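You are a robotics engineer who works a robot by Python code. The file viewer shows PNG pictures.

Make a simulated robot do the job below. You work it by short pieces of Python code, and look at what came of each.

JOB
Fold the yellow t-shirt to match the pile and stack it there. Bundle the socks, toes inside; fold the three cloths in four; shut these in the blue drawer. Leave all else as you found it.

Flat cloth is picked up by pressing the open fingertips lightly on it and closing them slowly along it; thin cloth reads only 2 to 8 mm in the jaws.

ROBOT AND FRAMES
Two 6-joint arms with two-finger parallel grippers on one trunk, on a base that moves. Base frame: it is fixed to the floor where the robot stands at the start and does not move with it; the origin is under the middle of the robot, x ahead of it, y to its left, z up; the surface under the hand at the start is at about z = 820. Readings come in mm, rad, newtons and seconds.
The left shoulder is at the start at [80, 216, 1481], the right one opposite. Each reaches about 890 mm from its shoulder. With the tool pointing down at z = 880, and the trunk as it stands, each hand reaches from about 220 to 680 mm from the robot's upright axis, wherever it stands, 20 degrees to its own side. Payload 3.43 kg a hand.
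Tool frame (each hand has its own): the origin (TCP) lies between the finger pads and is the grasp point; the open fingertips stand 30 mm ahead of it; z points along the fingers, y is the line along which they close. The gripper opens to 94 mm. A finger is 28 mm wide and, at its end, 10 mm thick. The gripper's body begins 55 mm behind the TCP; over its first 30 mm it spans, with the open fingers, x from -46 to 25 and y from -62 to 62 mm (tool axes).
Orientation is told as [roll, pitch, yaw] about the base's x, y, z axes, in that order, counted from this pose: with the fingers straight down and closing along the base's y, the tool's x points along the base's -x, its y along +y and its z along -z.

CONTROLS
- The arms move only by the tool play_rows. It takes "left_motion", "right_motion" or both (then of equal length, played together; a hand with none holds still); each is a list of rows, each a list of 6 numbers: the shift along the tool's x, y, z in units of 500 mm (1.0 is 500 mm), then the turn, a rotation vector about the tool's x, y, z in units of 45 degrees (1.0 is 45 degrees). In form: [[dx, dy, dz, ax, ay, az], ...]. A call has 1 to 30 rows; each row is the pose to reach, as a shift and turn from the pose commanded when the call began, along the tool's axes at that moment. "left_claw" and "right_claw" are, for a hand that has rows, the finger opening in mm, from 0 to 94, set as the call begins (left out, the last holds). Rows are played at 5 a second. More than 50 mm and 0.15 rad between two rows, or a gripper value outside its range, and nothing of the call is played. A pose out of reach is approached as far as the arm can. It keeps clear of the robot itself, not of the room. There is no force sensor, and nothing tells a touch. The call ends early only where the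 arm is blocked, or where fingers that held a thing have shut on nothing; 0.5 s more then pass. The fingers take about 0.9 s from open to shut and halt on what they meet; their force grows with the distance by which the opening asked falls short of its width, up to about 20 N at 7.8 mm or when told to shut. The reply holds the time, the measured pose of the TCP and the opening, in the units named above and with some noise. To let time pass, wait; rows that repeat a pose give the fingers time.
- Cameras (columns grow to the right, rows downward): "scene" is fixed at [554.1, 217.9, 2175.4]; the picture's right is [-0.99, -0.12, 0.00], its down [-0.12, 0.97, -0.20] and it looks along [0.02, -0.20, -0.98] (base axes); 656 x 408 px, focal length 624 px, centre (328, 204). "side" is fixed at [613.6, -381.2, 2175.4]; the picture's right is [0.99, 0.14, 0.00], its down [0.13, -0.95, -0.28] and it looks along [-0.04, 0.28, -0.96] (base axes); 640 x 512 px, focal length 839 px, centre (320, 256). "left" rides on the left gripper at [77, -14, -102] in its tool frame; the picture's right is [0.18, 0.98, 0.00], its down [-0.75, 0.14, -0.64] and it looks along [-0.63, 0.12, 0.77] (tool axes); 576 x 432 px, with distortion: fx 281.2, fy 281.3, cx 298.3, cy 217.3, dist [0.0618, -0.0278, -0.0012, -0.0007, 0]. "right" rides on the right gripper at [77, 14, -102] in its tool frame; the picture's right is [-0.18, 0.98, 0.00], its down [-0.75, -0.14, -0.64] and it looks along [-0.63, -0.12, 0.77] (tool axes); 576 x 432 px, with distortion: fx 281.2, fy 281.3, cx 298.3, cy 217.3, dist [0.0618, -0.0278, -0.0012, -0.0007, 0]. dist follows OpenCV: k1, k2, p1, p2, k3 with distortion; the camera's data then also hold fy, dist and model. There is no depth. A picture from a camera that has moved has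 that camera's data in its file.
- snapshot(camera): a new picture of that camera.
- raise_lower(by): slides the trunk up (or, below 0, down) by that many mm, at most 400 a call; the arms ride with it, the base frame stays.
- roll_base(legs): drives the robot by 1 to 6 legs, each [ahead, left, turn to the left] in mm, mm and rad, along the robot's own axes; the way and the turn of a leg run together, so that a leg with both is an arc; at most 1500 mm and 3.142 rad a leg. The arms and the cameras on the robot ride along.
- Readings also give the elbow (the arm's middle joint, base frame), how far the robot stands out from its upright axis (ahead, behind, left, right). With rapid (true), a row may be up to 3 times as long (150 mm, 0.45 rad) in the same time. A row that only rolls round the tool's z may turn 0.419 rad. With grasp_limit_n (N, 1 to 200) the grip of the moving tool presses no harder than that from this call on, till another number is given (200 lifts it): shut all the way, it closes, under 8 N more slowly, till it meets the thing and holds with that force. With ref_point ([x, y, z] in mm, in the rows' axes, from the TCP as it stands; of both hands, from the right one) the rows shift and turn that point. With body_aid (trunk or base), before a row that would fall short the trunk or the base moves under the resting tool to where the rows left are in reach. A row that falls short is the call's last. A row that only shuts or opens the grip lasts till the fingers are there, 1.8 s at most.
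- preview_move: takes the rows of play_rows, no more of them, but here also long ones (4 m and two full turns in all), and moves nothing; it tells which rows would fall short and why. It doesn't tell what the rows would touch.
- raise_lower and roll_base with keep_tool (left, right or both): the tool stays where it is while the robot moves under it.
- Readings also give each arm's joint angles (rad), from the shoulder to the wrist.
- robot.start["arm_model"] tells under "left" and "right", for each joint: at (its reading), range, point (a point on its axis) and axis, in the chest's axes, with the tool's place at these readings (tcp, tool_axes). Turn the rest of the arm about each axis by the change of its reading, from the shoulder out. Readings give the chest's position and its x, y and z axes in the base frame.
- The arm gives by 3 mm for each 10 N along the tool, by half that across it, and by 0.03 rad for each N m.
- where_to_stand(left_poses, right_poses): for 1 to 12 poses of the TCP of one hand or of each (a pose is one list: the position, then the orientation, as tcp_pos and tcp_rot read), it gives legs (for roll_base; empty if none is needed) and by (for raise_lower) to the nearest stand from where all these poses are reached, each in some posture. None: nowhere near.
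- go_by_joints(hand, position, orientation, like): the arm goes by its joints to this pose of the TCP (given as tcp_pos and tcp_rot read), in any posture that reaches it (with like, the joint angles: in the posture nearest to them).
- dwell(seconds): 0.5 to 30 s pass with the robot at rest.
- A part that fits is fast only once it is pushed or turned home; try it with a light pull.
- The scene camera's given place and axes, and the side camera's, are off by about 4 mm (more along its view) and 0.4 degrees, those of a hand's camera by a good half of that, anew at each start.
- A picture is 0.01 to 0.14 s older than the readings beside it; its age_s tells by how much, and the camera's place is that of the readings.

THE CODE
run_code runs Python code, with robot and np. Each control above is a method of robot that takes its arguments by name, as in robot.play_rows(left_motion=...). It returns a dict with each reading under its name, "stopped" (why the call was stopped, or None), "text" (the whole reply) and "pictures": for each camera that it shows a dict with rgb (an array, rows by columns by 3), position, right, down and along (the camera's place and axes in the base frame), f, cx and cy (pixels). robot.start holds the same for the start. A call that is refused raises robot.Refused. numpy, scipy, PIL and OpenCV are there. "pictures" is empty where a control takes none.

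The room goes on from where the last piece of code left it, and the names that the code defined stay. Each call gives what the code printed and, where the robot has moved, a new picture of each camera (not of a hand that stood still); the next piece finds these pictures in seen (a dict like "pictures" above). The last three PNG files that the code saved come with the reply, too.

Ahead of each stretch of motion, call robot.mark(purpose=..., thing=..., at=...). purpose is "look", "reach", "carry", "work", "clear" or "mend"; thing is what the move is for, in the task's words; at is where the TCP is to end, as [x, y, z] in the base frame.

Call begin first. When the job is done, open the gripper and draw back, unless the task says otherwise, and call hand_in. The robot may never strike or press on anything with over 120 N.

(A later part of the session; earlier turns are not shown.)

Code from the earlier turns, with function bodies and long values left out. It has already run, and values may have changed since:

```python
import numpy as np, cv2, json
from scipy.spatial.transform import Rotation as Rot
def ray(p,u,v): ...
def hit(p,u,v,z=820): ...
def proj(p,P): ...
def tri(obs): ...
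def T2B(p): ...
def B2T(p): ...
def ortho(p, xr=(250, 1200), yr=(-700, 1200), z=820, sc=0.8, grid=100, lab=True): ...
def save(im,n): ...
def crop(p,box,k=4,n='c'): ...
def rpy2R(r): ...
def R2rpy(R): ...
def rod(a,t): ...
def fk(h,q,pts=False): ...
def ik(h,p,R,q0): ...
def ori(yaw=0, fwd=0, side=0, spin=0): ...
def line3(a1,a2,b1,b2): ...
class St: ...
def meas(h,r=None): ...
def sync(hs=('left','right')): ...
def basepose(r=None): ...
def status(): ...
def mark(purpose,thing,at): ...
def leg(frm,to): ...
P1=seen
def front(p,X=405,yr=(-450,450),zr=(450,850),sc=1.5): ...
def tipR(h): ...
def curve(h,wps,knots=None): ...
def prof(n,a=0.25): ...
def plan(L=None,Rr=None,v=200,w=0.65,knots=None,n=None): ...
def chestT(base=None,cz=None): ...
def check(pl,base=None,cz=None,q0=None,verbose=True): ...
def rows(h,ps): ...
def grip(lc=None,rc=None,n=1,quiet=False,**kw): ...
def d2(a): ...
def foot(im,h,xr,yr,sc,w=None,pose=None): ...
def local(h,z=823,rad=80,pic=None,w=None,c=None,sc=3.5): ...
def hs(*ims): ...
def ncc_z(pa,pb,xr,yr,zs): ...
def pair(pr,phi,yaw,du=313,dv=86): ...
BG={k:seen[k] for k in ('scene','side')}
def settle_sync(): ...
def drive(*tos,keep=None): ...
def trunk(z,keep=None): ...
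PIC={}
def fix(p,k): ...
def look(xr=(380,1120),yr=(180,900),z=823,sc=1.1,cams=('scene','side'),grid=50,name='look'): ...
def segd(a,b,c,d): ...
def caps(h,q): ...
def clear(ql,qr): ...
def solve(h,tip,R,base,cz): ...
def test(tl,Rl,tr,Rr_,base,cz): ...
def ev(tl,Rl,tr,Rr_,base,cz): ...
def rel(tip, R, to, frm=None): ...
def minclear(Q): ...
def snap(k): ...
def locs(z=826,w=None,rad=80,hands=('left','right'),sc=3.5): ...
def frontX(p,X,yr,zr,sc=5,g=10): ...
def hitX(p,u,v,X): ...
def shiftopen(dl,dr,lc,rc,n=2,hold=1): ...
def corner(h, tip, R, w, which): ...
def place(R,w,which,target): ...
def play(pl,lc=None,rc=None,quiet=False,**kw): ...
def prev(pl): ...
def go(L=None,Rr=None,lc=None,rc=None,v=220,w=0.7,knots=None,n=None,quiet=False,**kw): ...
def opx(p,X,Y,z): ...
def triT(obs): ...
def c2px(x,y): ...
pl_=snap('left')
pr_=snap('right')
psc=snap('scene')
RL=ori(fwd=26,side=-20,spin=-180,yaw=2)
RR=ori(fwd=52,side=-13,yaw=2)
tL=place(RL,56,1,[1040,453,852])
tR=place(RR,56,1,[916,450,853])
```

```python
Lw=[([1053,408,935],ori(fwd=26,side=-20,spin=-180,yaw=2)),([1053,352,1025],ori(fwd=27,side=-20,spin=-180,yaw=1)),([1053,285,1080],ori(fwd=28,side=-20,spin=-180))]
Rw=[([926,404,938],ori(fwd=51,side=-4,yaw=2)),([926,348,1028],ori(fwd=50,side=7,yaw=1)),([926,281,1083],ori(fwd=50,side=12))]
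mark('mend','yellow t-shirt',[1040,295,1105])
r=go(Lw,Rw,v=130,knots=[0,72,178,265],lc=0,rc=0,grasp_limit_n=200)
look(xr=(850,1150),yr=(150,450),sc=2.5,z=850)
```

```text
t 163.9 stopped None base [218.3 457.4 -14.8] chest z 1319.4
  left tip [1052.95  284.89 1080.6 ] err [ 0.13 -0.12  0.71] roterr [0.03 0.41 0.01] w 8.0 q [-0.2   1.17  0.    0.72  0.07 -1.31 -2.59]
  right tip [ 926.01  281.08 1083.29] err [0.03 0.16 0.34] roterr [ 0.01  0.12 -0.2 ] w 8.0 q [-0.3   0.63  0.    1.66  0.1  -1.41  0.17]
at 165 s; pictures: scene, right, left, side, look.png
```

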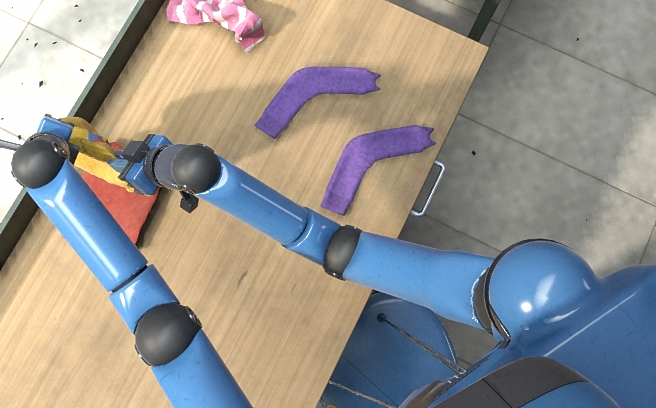

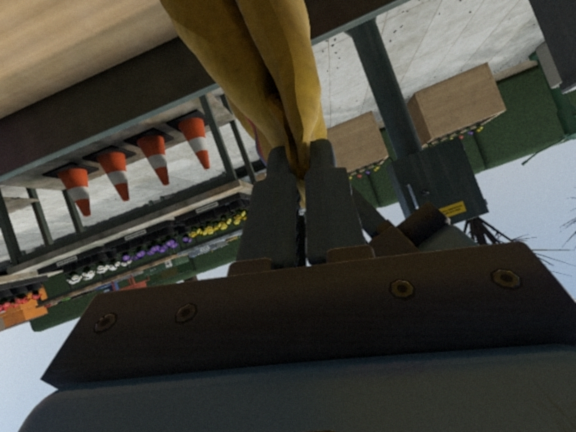

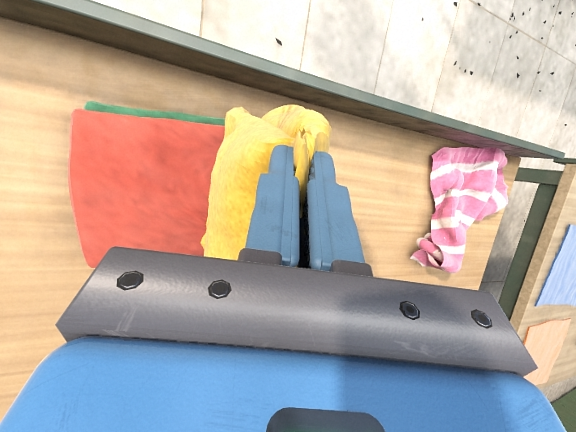

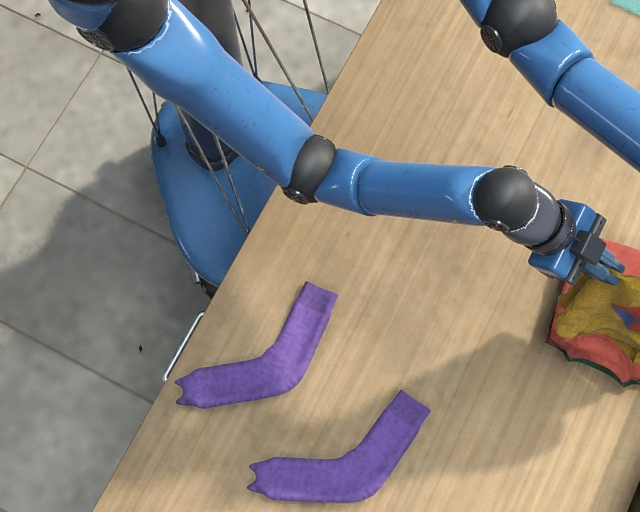

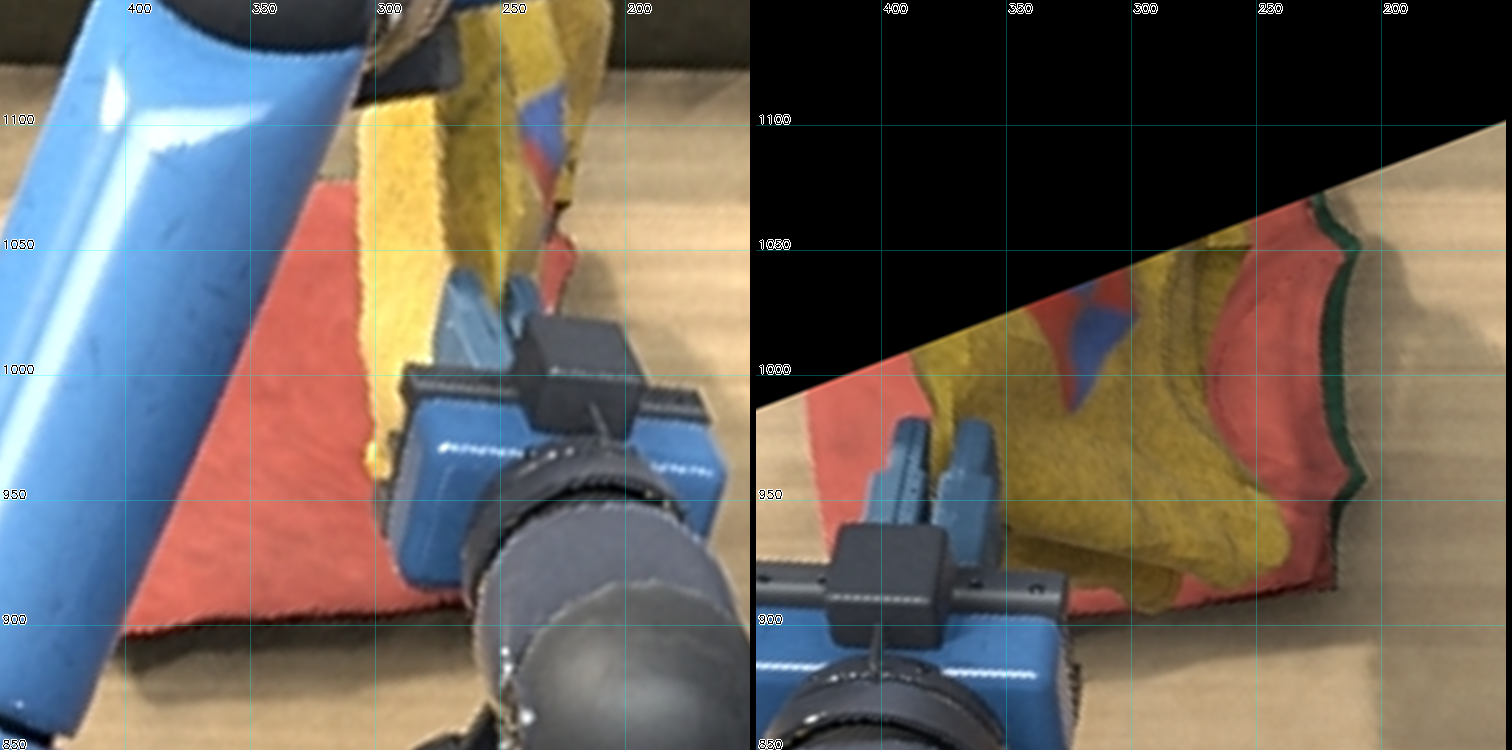

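```python
P4=dict(seen); psd=snap('side'); pl_=snap('left')
crop(psd,(520,230,640,400),7,'c1'); crop(pl_,(170,80,370,270),5,'c2')
save(ortho(P4['left'],(820,1180),(-400,0),825,2.5,50),'c3')
print(B2T(pl_['position']))
psc=snap('scene')
print('hem far',triT([(psc,*opx(psc,1105,307,850)),(pl_,226,115)]))
```

```text
[1058.42  348.72 1219.3 ]
hem far (array([1089.34,  299.76,  888.89]), array([9.9, 9.9]))
at 165 s; pictures: c1.png, c2.png, c3.png
```

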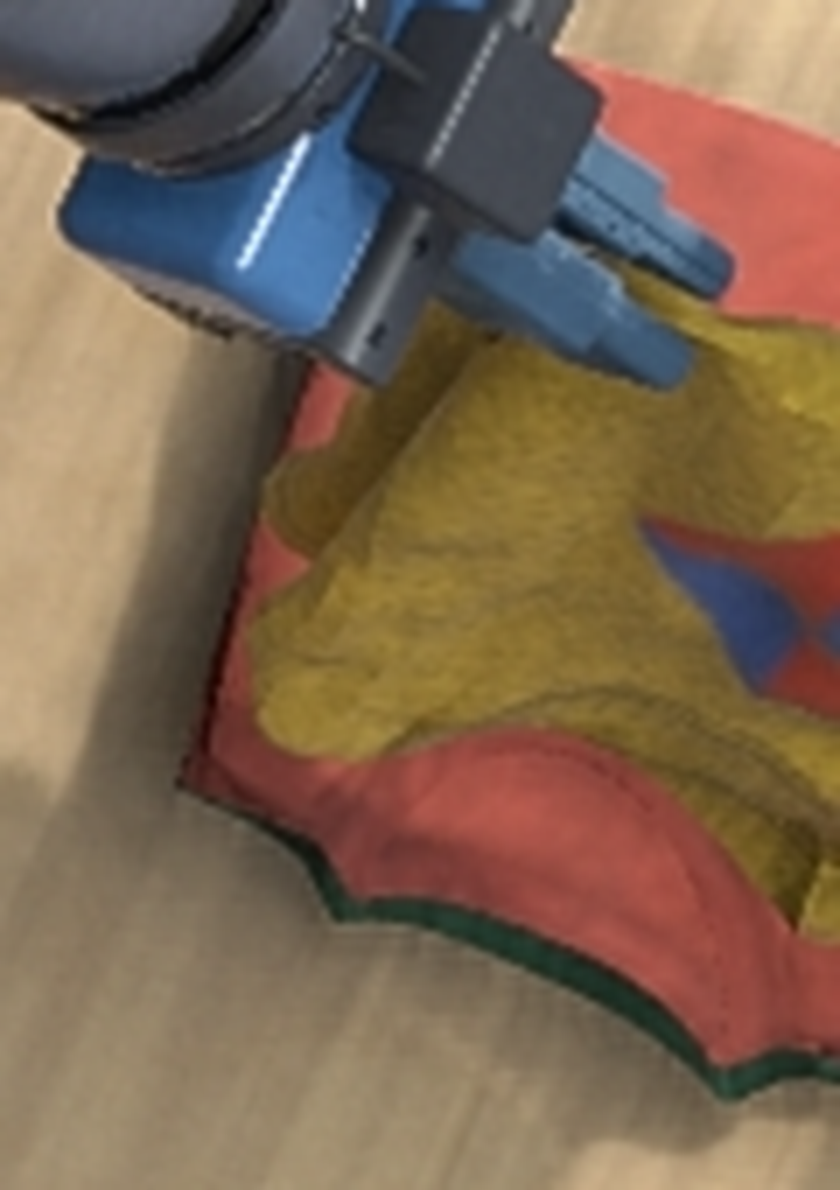

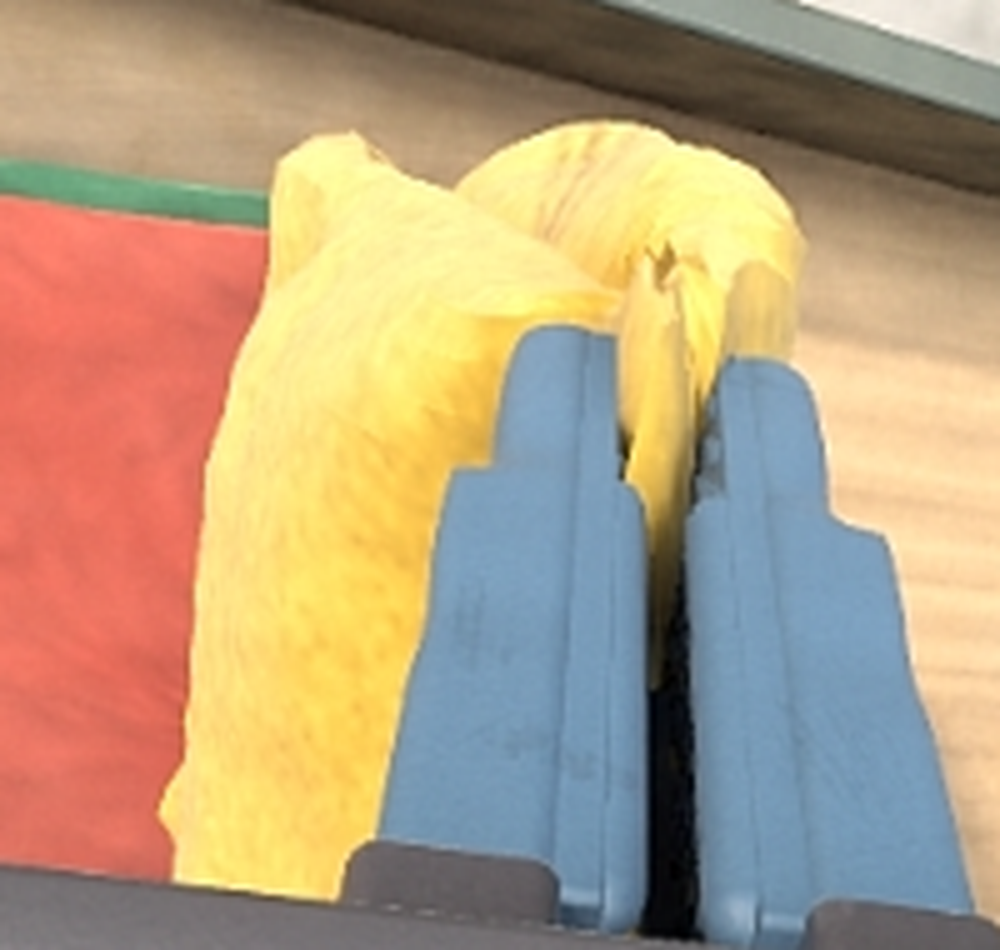

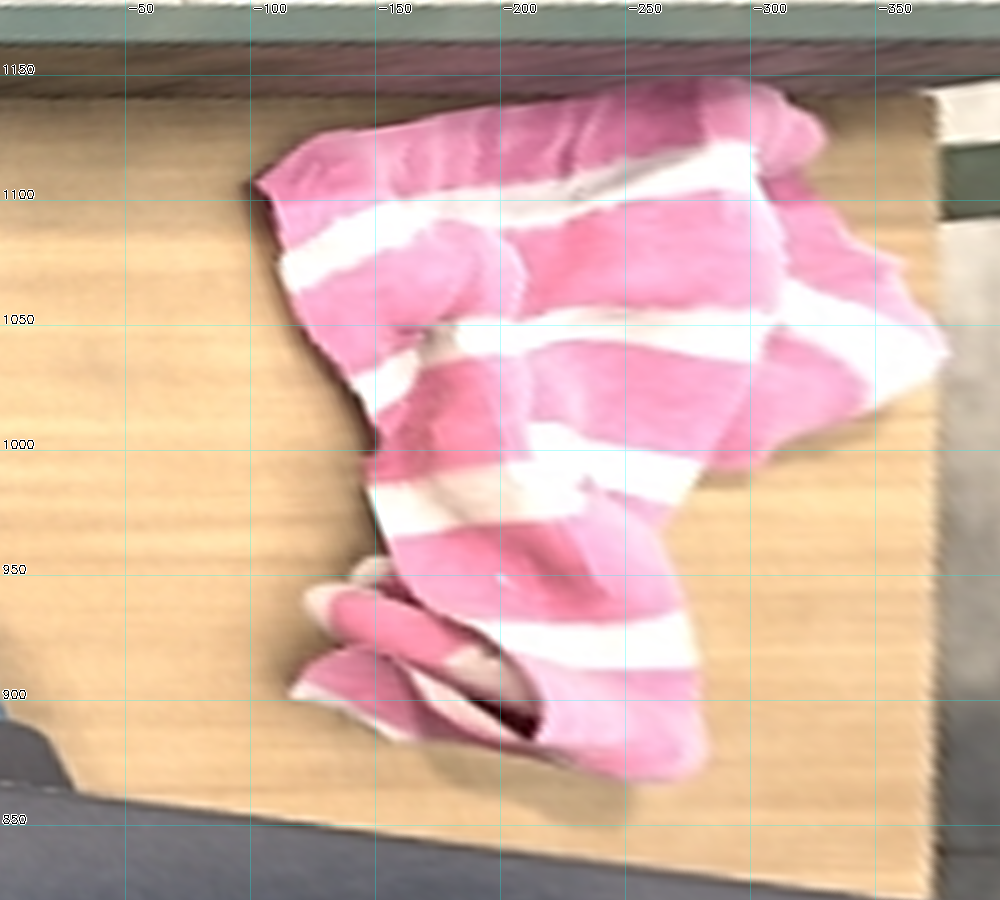

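```python
W=[(228,1068,30,-27,48,19),(226,1043,30,-27,48,17),(262,1026,29,-26,49,10),(325,986,28,-25,50,-2),(388,930,27,-26,52,-14),(424,884,26,-30,53,-20)]
Lw=[([1053-i*0.6,y+4,z-3],ori(fwd=fl,side=sl,spin=-180,yaw=i*0.4)) for i,(y,z,fl,sl,fr,sr) in enumerate(W)]
Rw=[([926-i*0.6,y,z],ori(fwd=fr,side=sr,yaw=i*0.4)) for i,(y,z,fl,sl,fr,sr) in enumerate(W)]
pl=plan(Lw,Rw,v=105,knots=[0,56,86,128,202,286,345]); ok,Q=check(pl); print(minclear(Q))
if prev(pl):
    mark('mend','yellow t-shirt',pl['left'][-1][0]); r=play(pl); look(xr=(850,1150),yr=(180,480),sc=2.5,z=862)
    save(frontX(snap('right'),905,(190,470),(810,930),sc=5.2),'c2')
```

```text
left n 24 maxerr 0.0 bad [] 
   qmin [-0.25  0.8   0.    0.55  0.07 -1.29 -2.9 ] qmax [ 0.07  1.2   0.    0.89  0.41 -1.04 -2.52] maxstep 0.09
right n 24 maxerr 0.0 bad [] 
   qmin [-0.71  0.52  0.    1.05 -0.7  -1.41  0.08] qmax [-0.16  0.63  0.    1.66  0.29 -0.91  0.47] maxstep 0.07
(20, (np.float64(26.354154168101616), 'fore', 'wrist'))
t 170.4 stopped None base [218.3 457.4 -14.9] chest z 1319.4
  left tip [1050.49  427.81  881.61] err [ 0.5  -0.24  0.65] roterr [0.1  0.05 0.05] w 8.0 q [ 0.07  0.81  0.    0.79  0.4  -1.03 -2.9 ]
  right tip [922.81 424.18 884.2 ] err [-0.18  0.12  0.23] roterr [ 0.42 -0.   -0.15] w 8.0 q [-0.7   0.58  0.    1.05 -0.7  -0.91  0.47]
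at 170 s; pictures: scene, right, left, side, look.png, c2.png
```

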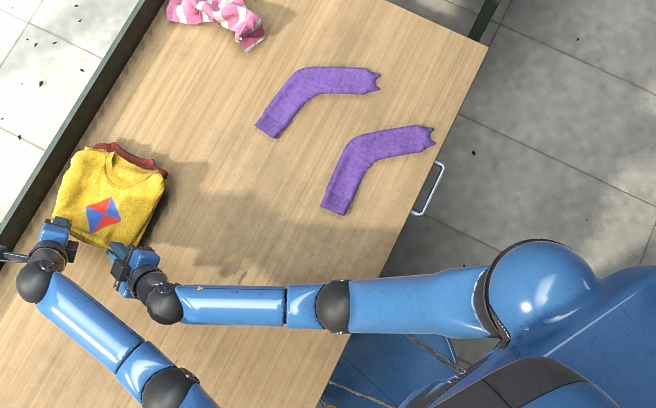

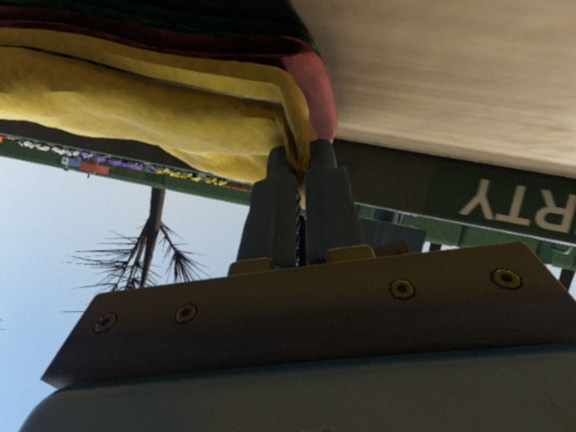

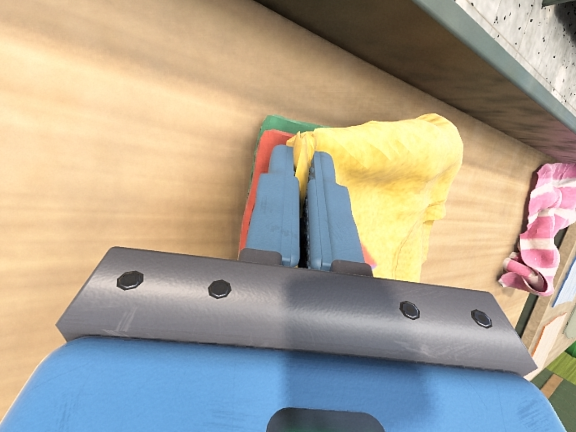

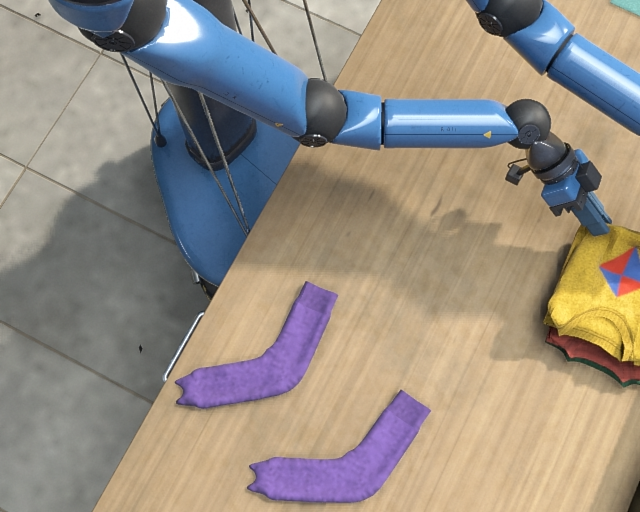

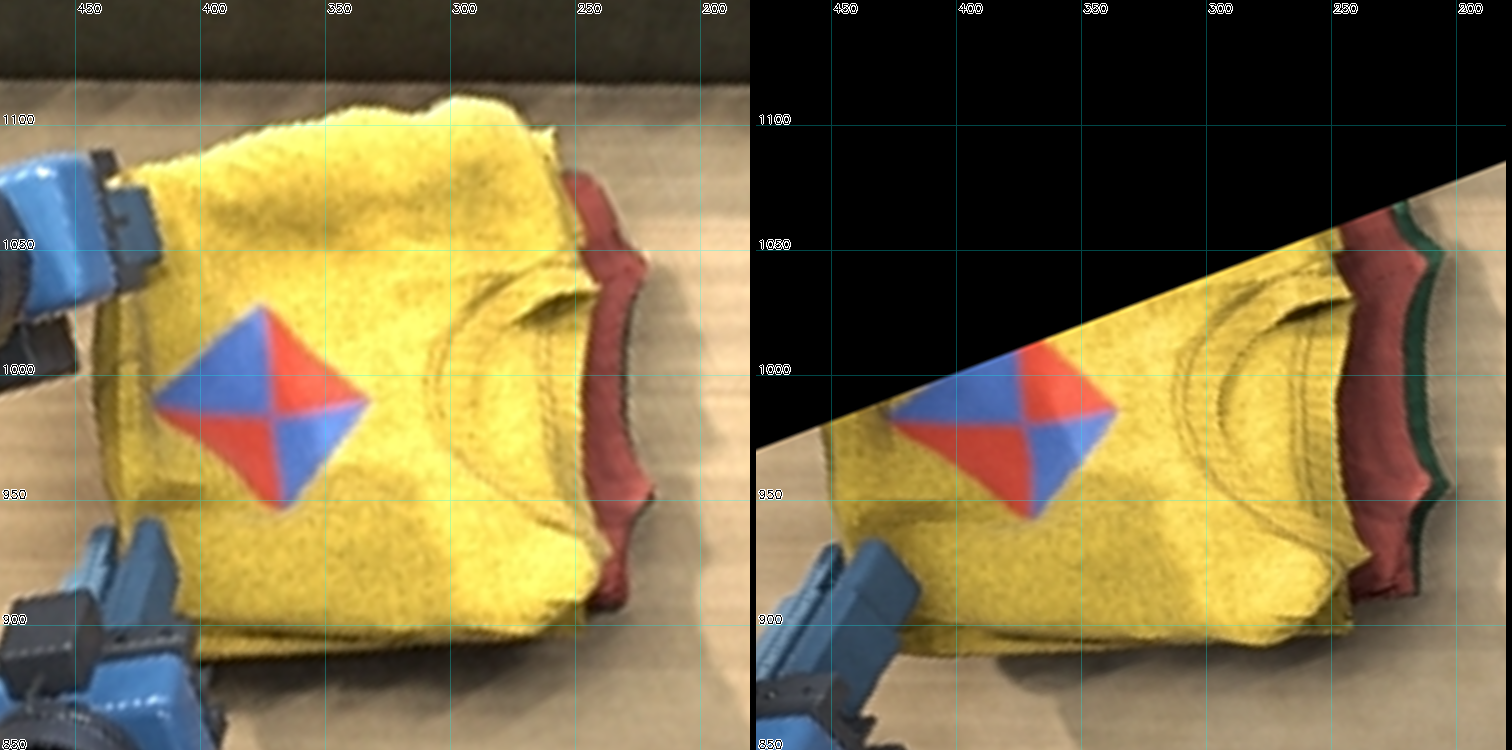

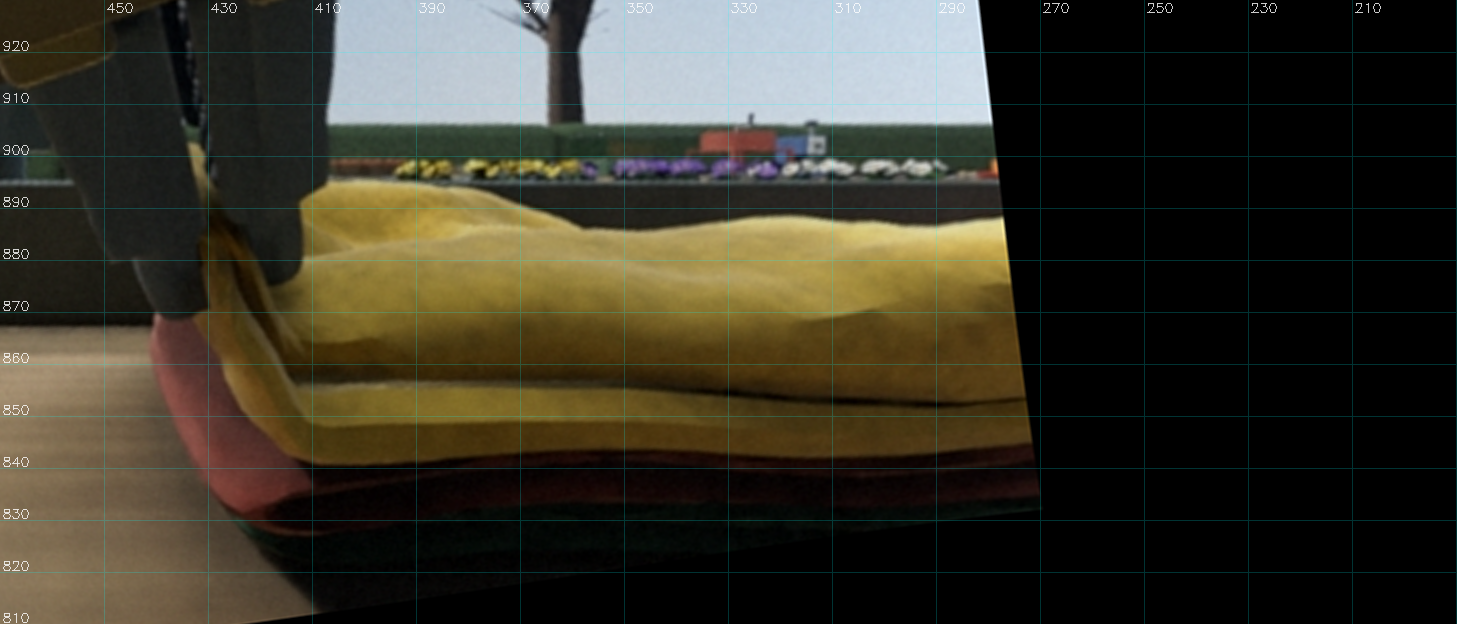

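```python
tl,Rl=tipR('left'); tr,Rr_=tipR('right')
mark('clear','yellow t-shirt',[990,540,970])
r=grip(34,34,quiet=True)
Lw=[(tl+[-4,22,16],Rl),(tl+[-25,70,50],ori(fwd=26,side=-26,spin=-172)),([960,570,950],ori(fwd=28,side=-15,spin=-150))]
Rw=[(tr+[-8,20,16],Rr_),(tr+[-55,45,45],ori(fwd=52,side=-16)),([770,440,945],ori(fwd=45,side=-5))]
r=go(Lw,Rw,v=170,knots=[0,32,100,205]); look(xr=(850,1150),yr=(180,480),sc=2.5,z=868)
save(frontX(snap('right'),900,(190,470),(810,930),sc=5.2),'c2')
```

```text
t 173.4 stopped None base [218.3 457.4 -14.9] chest z 1319.4
  left tip [959.78 570.34 950.89] err [-0.15  0.37  0.91] roterr [ 0.01  0.11 -0.17] w 34.0 q [ 0.21  0.51  0.    1.6   0.21 -1.6  -2.45]
  right tip [769.89 439.81 945.64] err [-0.19 -0.21  0.57] roterr [-0.02 -0.2   0.07] w 33.6 q [-0.81  0.28  0.    1.83 -0.44 -1.44  0.42]
at 173 s; pictures: scene, right, left, side, look.png, c2.png
```

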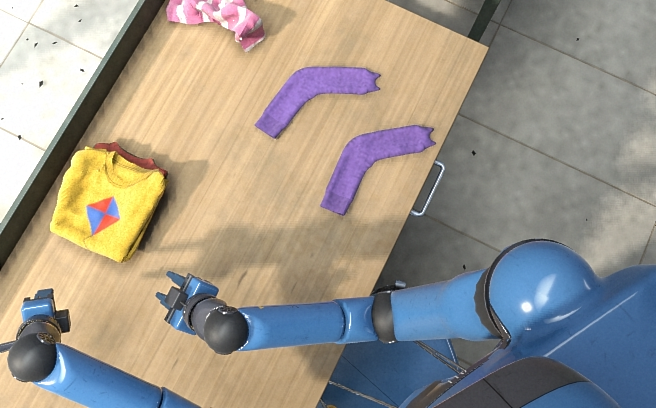

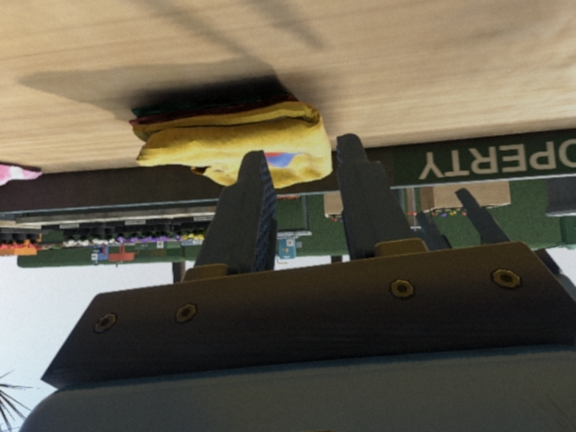

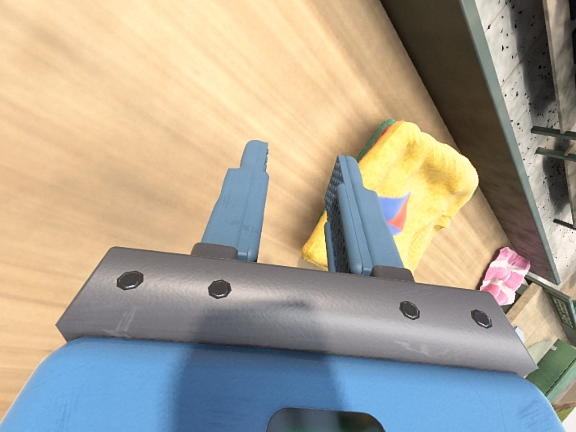

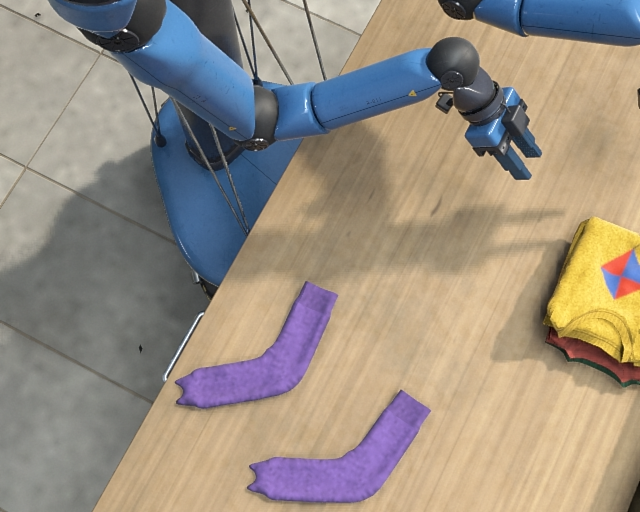

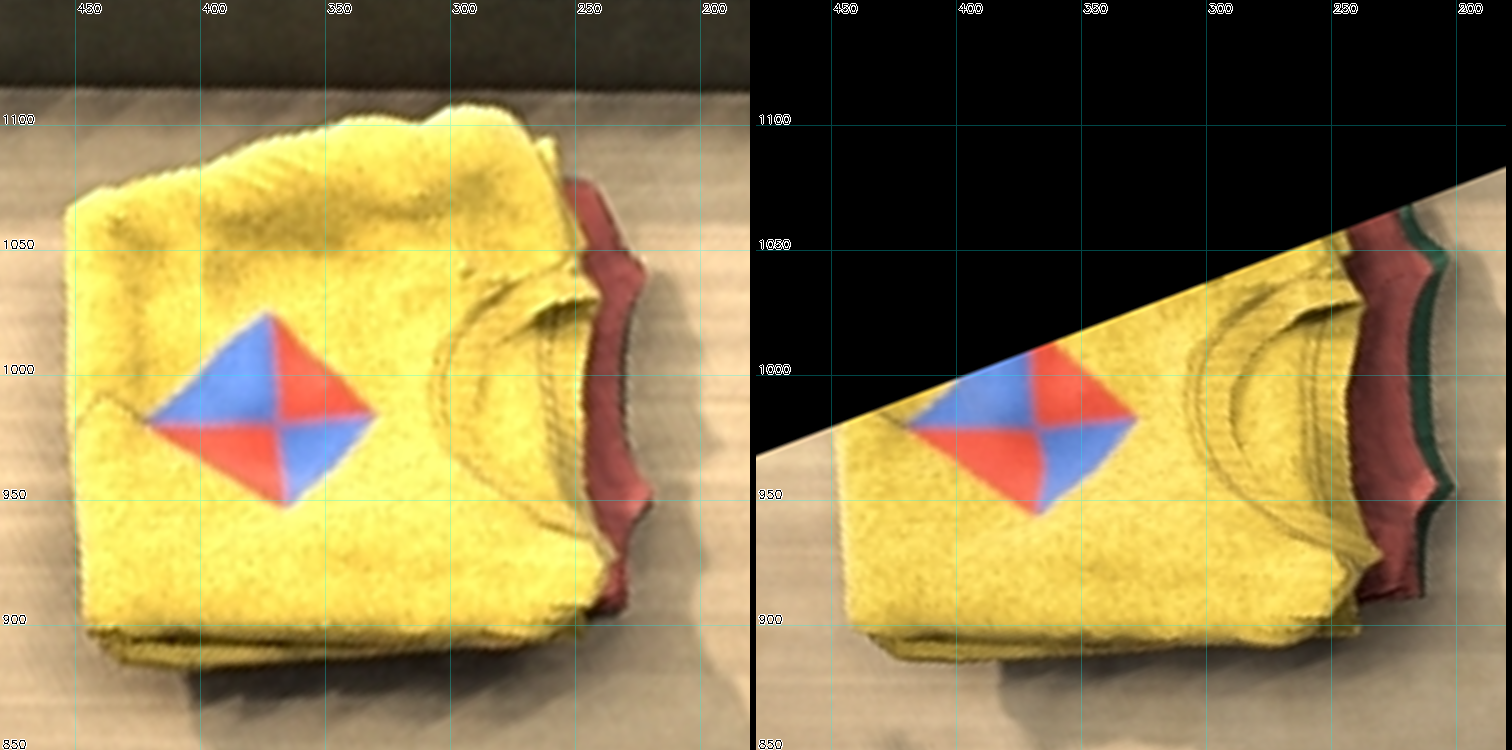

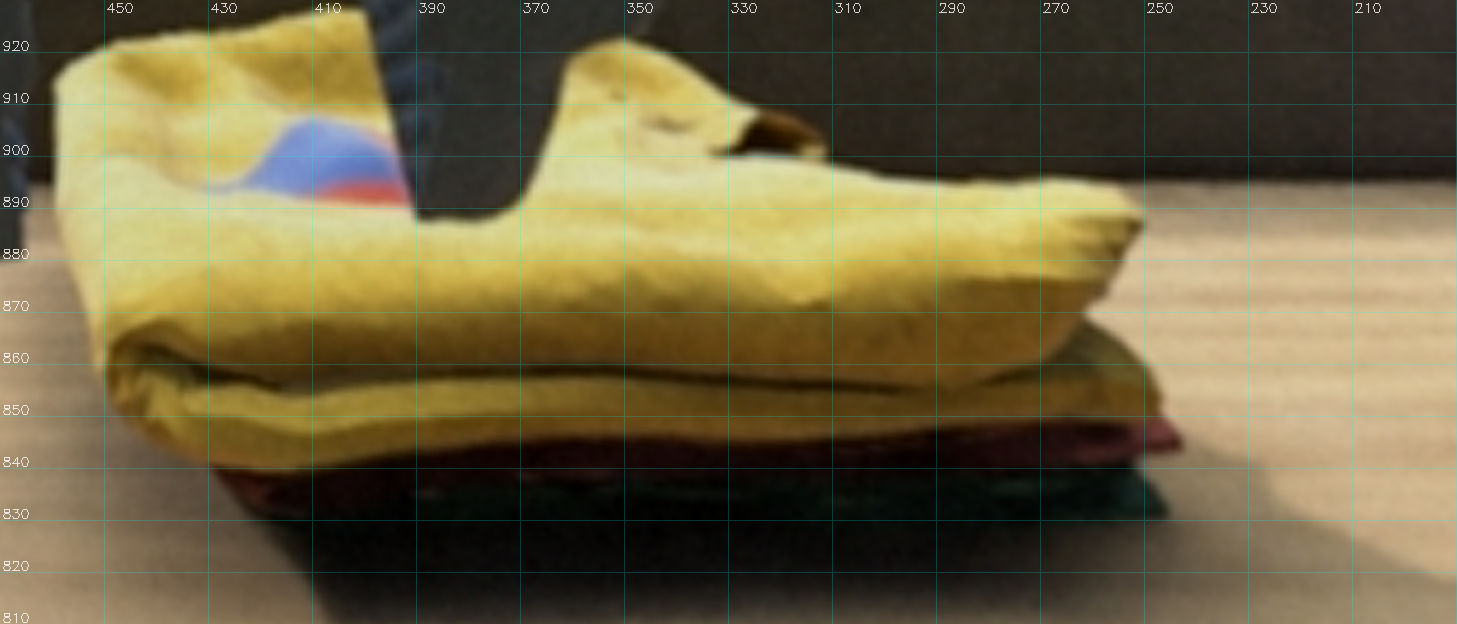

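```python
look(xr=(400,830),yr=(-230,190),z=824,sc=1.85,grid=50)
def mask_purple(im):
    im=im.astype(int); return ((im[...,2]-im[...,1])>30)&(im[...,2]>im[...,0])
xr,yr,k=(400,830),(-230,190),2
im=ortho(PIC['side'],xr,yr,824,k,0); m=mask_purple(im).astype(np.uint8)
n,lab,st,cen=cv2.connectedComponentsWithStats(m); socks=[]
for i in range(1,n):
    if st[i,4]>5000:
        r_,c_=np.nonzero(lab==i); socks.append(np.c_[xr[1]-r_/k,yr[1]-c_/k]); print(socks[-1].mean(0),len(r_)/4)
socks.sort(key=lambda a:a[:,0].mean())
from scipy.spatial import cKDTree
tree=cKDTree(socks[0]); c1=socks[0].mean(0); c2=socks[1].mean(0); best=[]
for a in np.arange(0,20,0.5):
    Rm=Rot.from_euler('z',a,degrees=True).as_matrix()[:2,:2]; best.append((tree.query((socks[1][::20]-c2)@Rm.T+c1)[0].mean(),a))
print(min(best))
```

```text
[715.74 -90.01] 19713.25
[528.23  -2.81] 19805.0
(np.float64(0.19227477585059735), np.float64(12.0))
at 173 s; pictures: look.png
```

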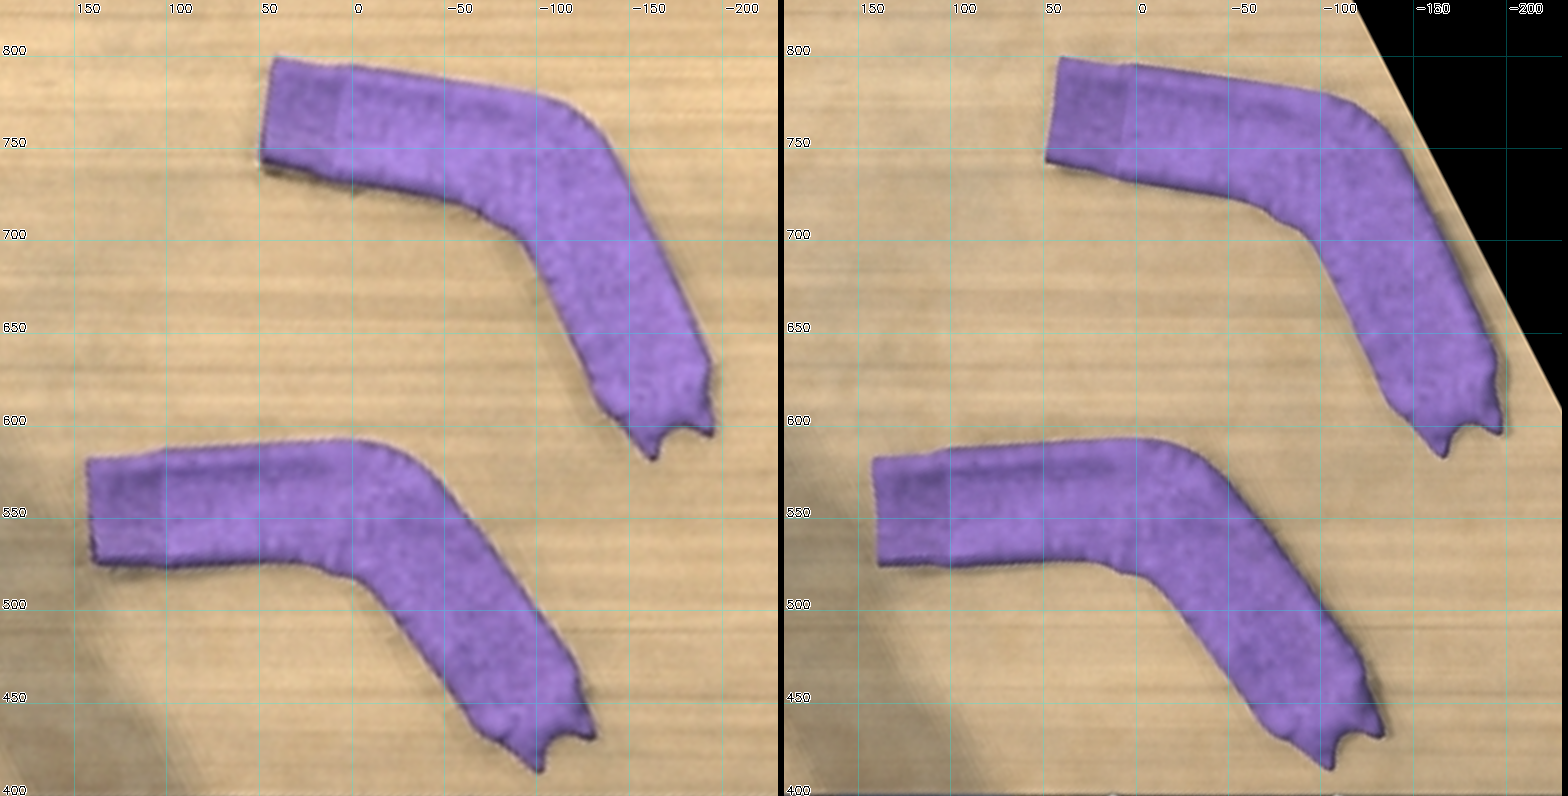

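```python
save(hs(ortho(P1['right'],(200,1000),(-700,300),20,0.8,100),ortho(fix(BG['scene'],'scene'),(-400,700),(-1000,300),20,0.6,100)),'c1')
crop(P1['right'],(0,30,200,170),6,'c2')
```

```text
at 173 s; pictures: c1.png, c2.png
```

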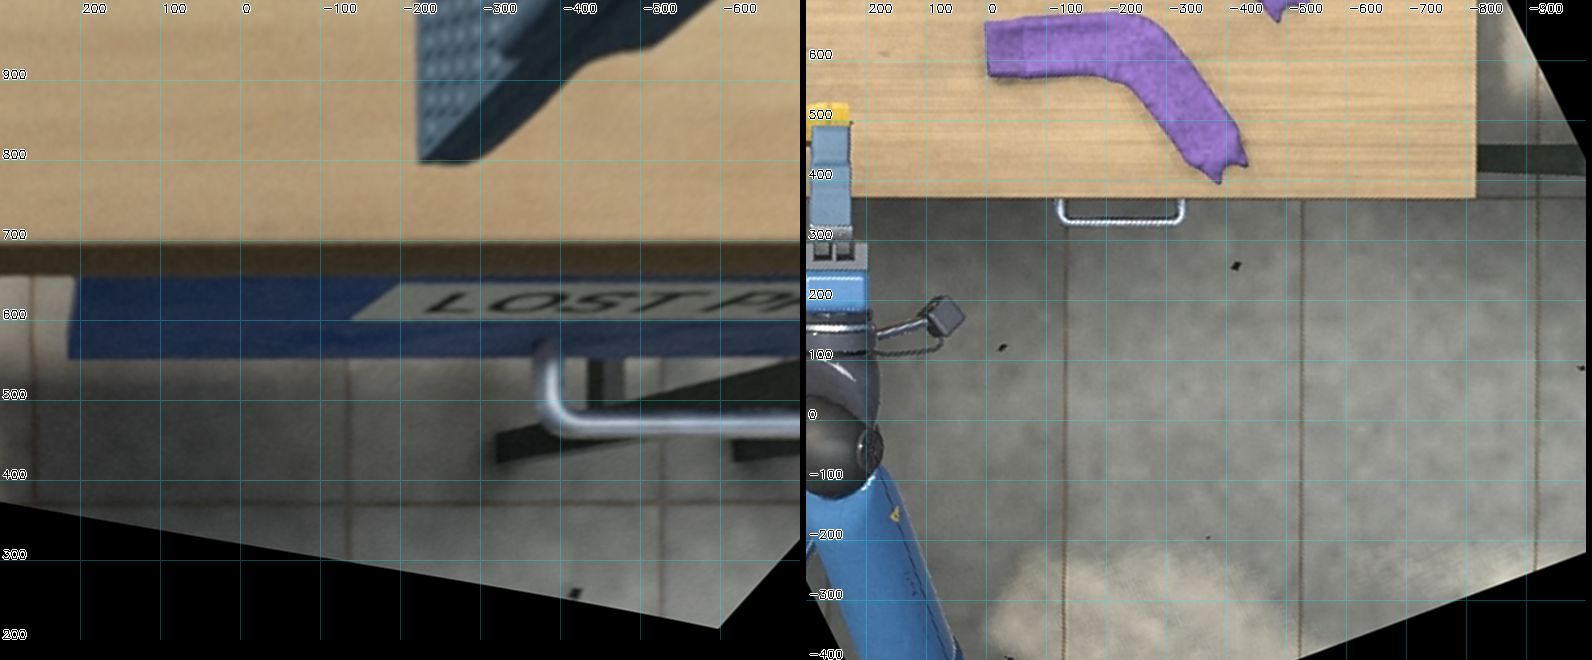

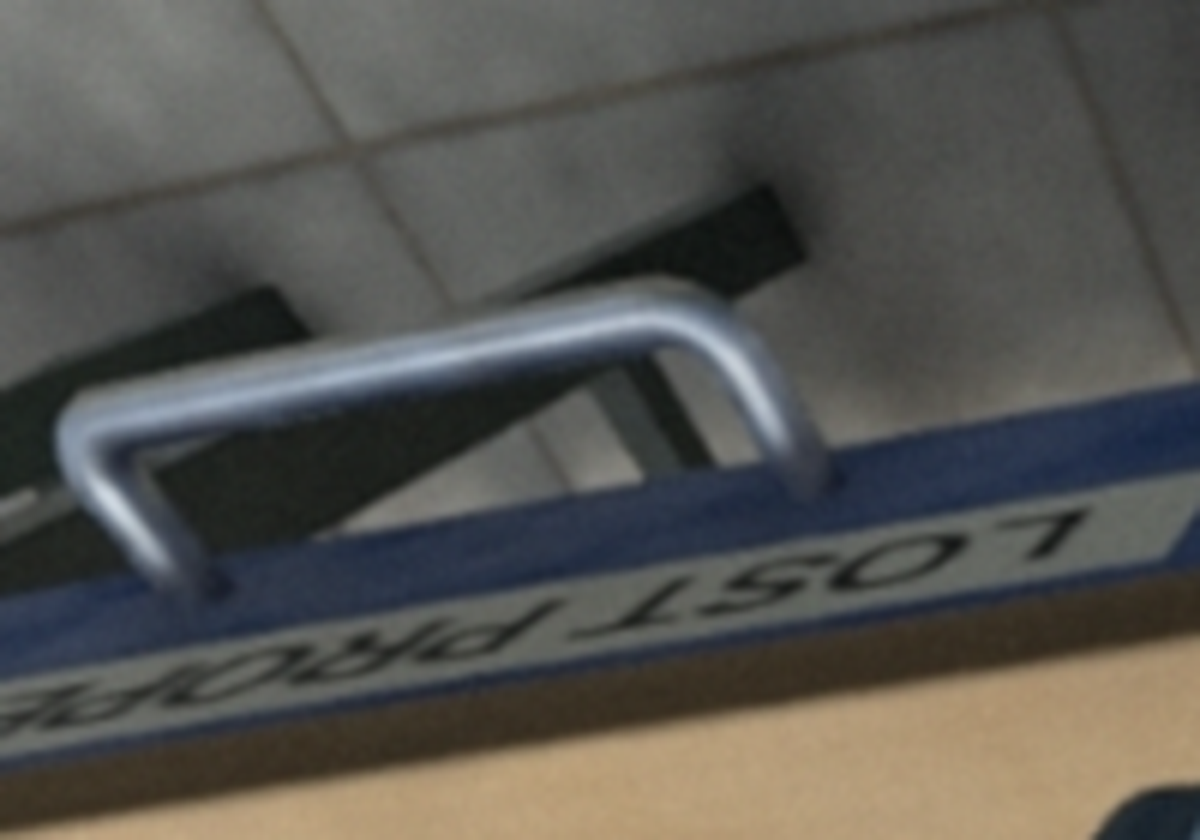

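```python
BS=(150,-65,0)
RL=ori(spin=-100); RR=ori(spin=117.6)
gL=np.array([767,23.]); gR=np.array([612,-169.5])
r=trunk(1415)
pL=rel([*gL,900],RL,BS); pR=rel([*gR,900],RR,BS); print(pL[0],pR[0])
mark('reach','socks',[*gR,930])
pl=plan([([840,490,985],ori(fwd=12,side=-6,spin=-130)),pL],[([690,330,985],ori(fwd=25,spin=50)),pR],v=240,w=0.73,knots=[0,1,2]); ok,Q=check(pl); print(minclear(Q))
if prev(pl):
    r=play(pl,lc=34,rc=40); r=drive((160,300,-6),BS)
    locs(z=826)
```

```text
t 175.1 stopped None base [218.3 457.4 -14.9] chest z 1414.5
  left tip [ 960.33  569.94 1045.86] err [ 0.41  0.05 -0.3 ] roterr [-0.    0.02  0.  ] w 34.0 q [ 0.21  0.51  0.    1.6   0.21 -1.6  -2.45]
  right tip [ 770.02  440.23 1040.33] err [ 0.41  0.06 -0.22] roterr [-0.    0.02  0.  ] w 33.6 q [-0.81  0.28  0.    1.82 -0.45 -1.44  0.42]
[837.25 384.28 900.  ] [638.09 237.93 900.  ]
left n 17 maxerr 0.0 bad [] 
   qmin [-0.23  0.35  0.    1.1  -0.   -1.85 -2.43] qmax [ 0.21  0.59  0.    1.79  0.2  -1.62 -1.51] maxstep 0.09
right n 17 maxerr 0.0 bad [] 
   qmin [-0.81  0.1   0.    1.78 -0.43 -1.92 -1.77] qmax [-0.28  0.27  0.    2.03  0.04 -1.45  0.38] maxstep 0.17
(0, (np.float64(74.77860606845445), 'fore', 'body'))
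t 178.9 stopped None base [218.3 457.4 -14.9] chest z 1414.5
  left tip [838.38 383.76 900.4 ] err [ 1.13 -0.51  0.4 ] roterr [-0.   -0.    0.08] w 34.0 q [-0.24  0.6   0.    1.09  0.   -1.68 -1.51]
  right tip [638.39 238.35 900.1 ] err [0.3  0.14 0.1 ] roterr [ 0.53  0.   -0.14] w 39.6 q [-0.28  0.14  0.    1.78  0.01 -1.92 -1.77]
t 183.1 stopped None base [147.3 -63.6  -0. ] chest z 1414.5
  left tip [769.07  20.81 900.2 ] err [ 0.28 -1.12 -0.09] roterr [ 0.06  0.02 -0.  ] w 34.0 q [-0.23  0.6   0.    1.09  0.   -1.68 -1.51]
  right tip [ 612.79 -171.35  900.2 ] err [ 0.28 -1.12 -0.26] roterr [ 0.06  0.02 -0.  ] w 39.6 q [-0.28  0.14  0.    1.78  0.   -1.92 -1.77]
at 183 s; pictures: scene, right, left, side, loc.png
```

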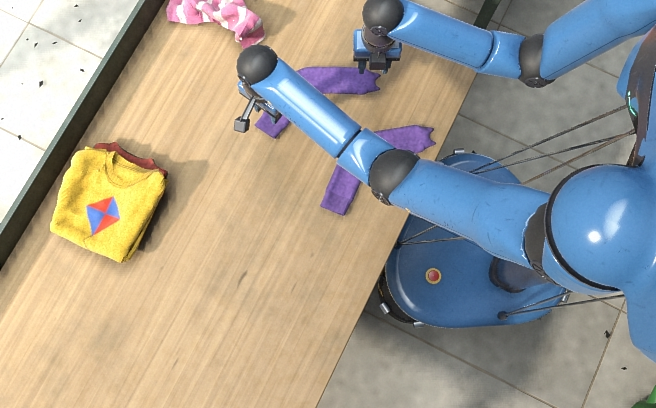

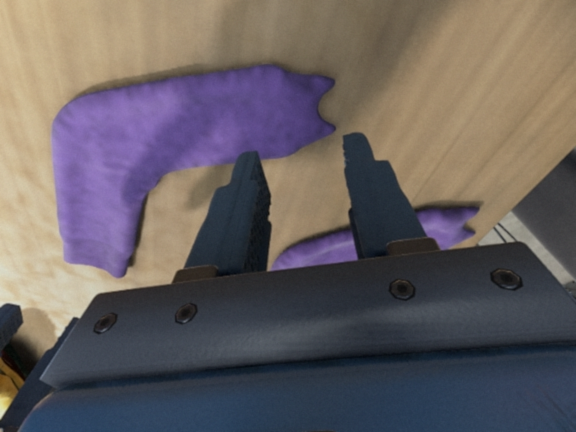

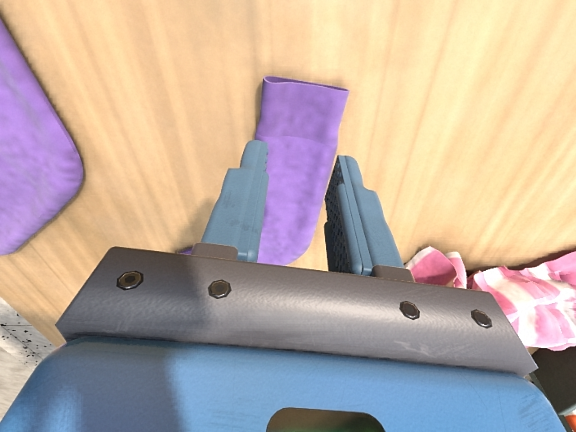

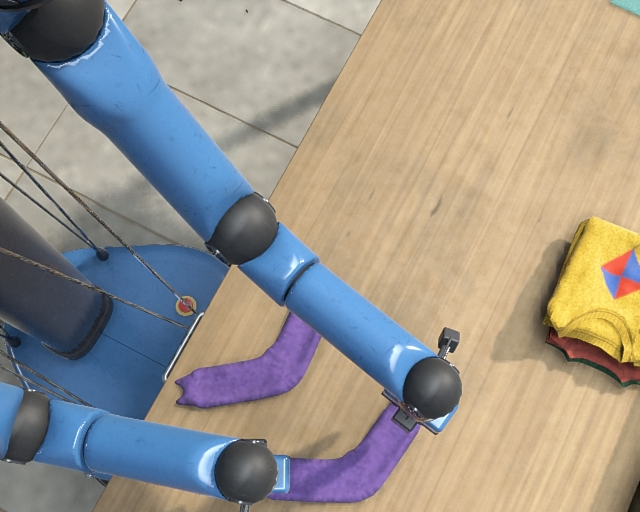

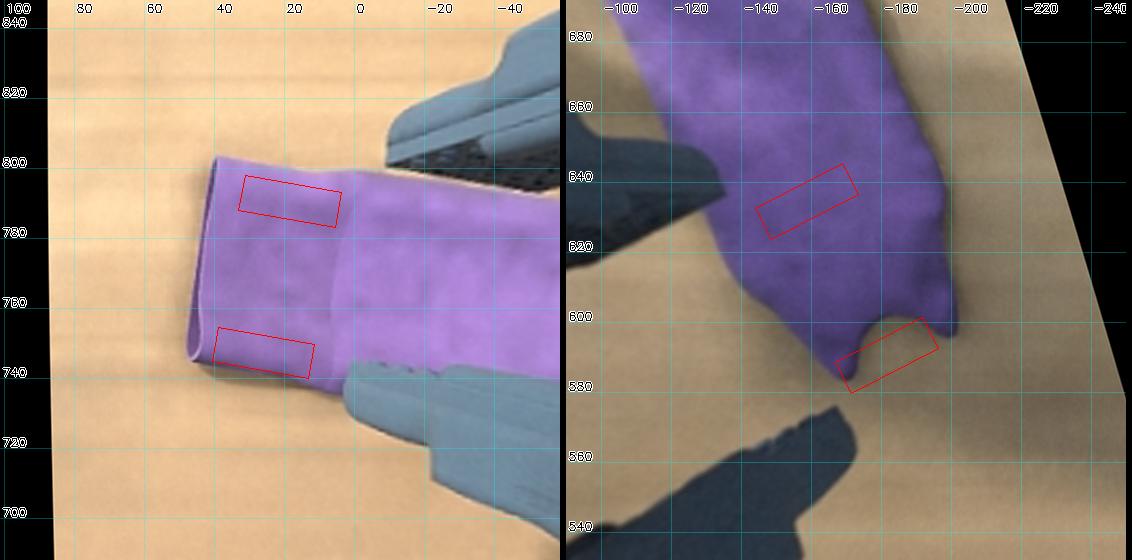

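```python
status()
look((380,900),(-300,250),z=822,sc=1.3,cams=('scene','side'),grid=50,name='a.png')
```

```text
t 183.1 stopped None base [147.3 -63.6  -0. ] chest z 1414.5
  left tip [769.07  20.81 900.2 ] err [ 0.28 -1.12 -0.09] roterr [ 0.06  0.02 -0.  ] w 34.0 q [-0.23  0.6   0.    1.09  0.   -1.68 -1.51]
  right tip [ 612.79 -171.35  900.2 ] err [ 0.28 -1.12 -0.26] roterr [ 0.06  0.02 -0.  ] w 39.6 q [-0.28  0.14  0.    1.78  0.   -1.92 -1.77]
at 183 s; pictures: a.png.png
```

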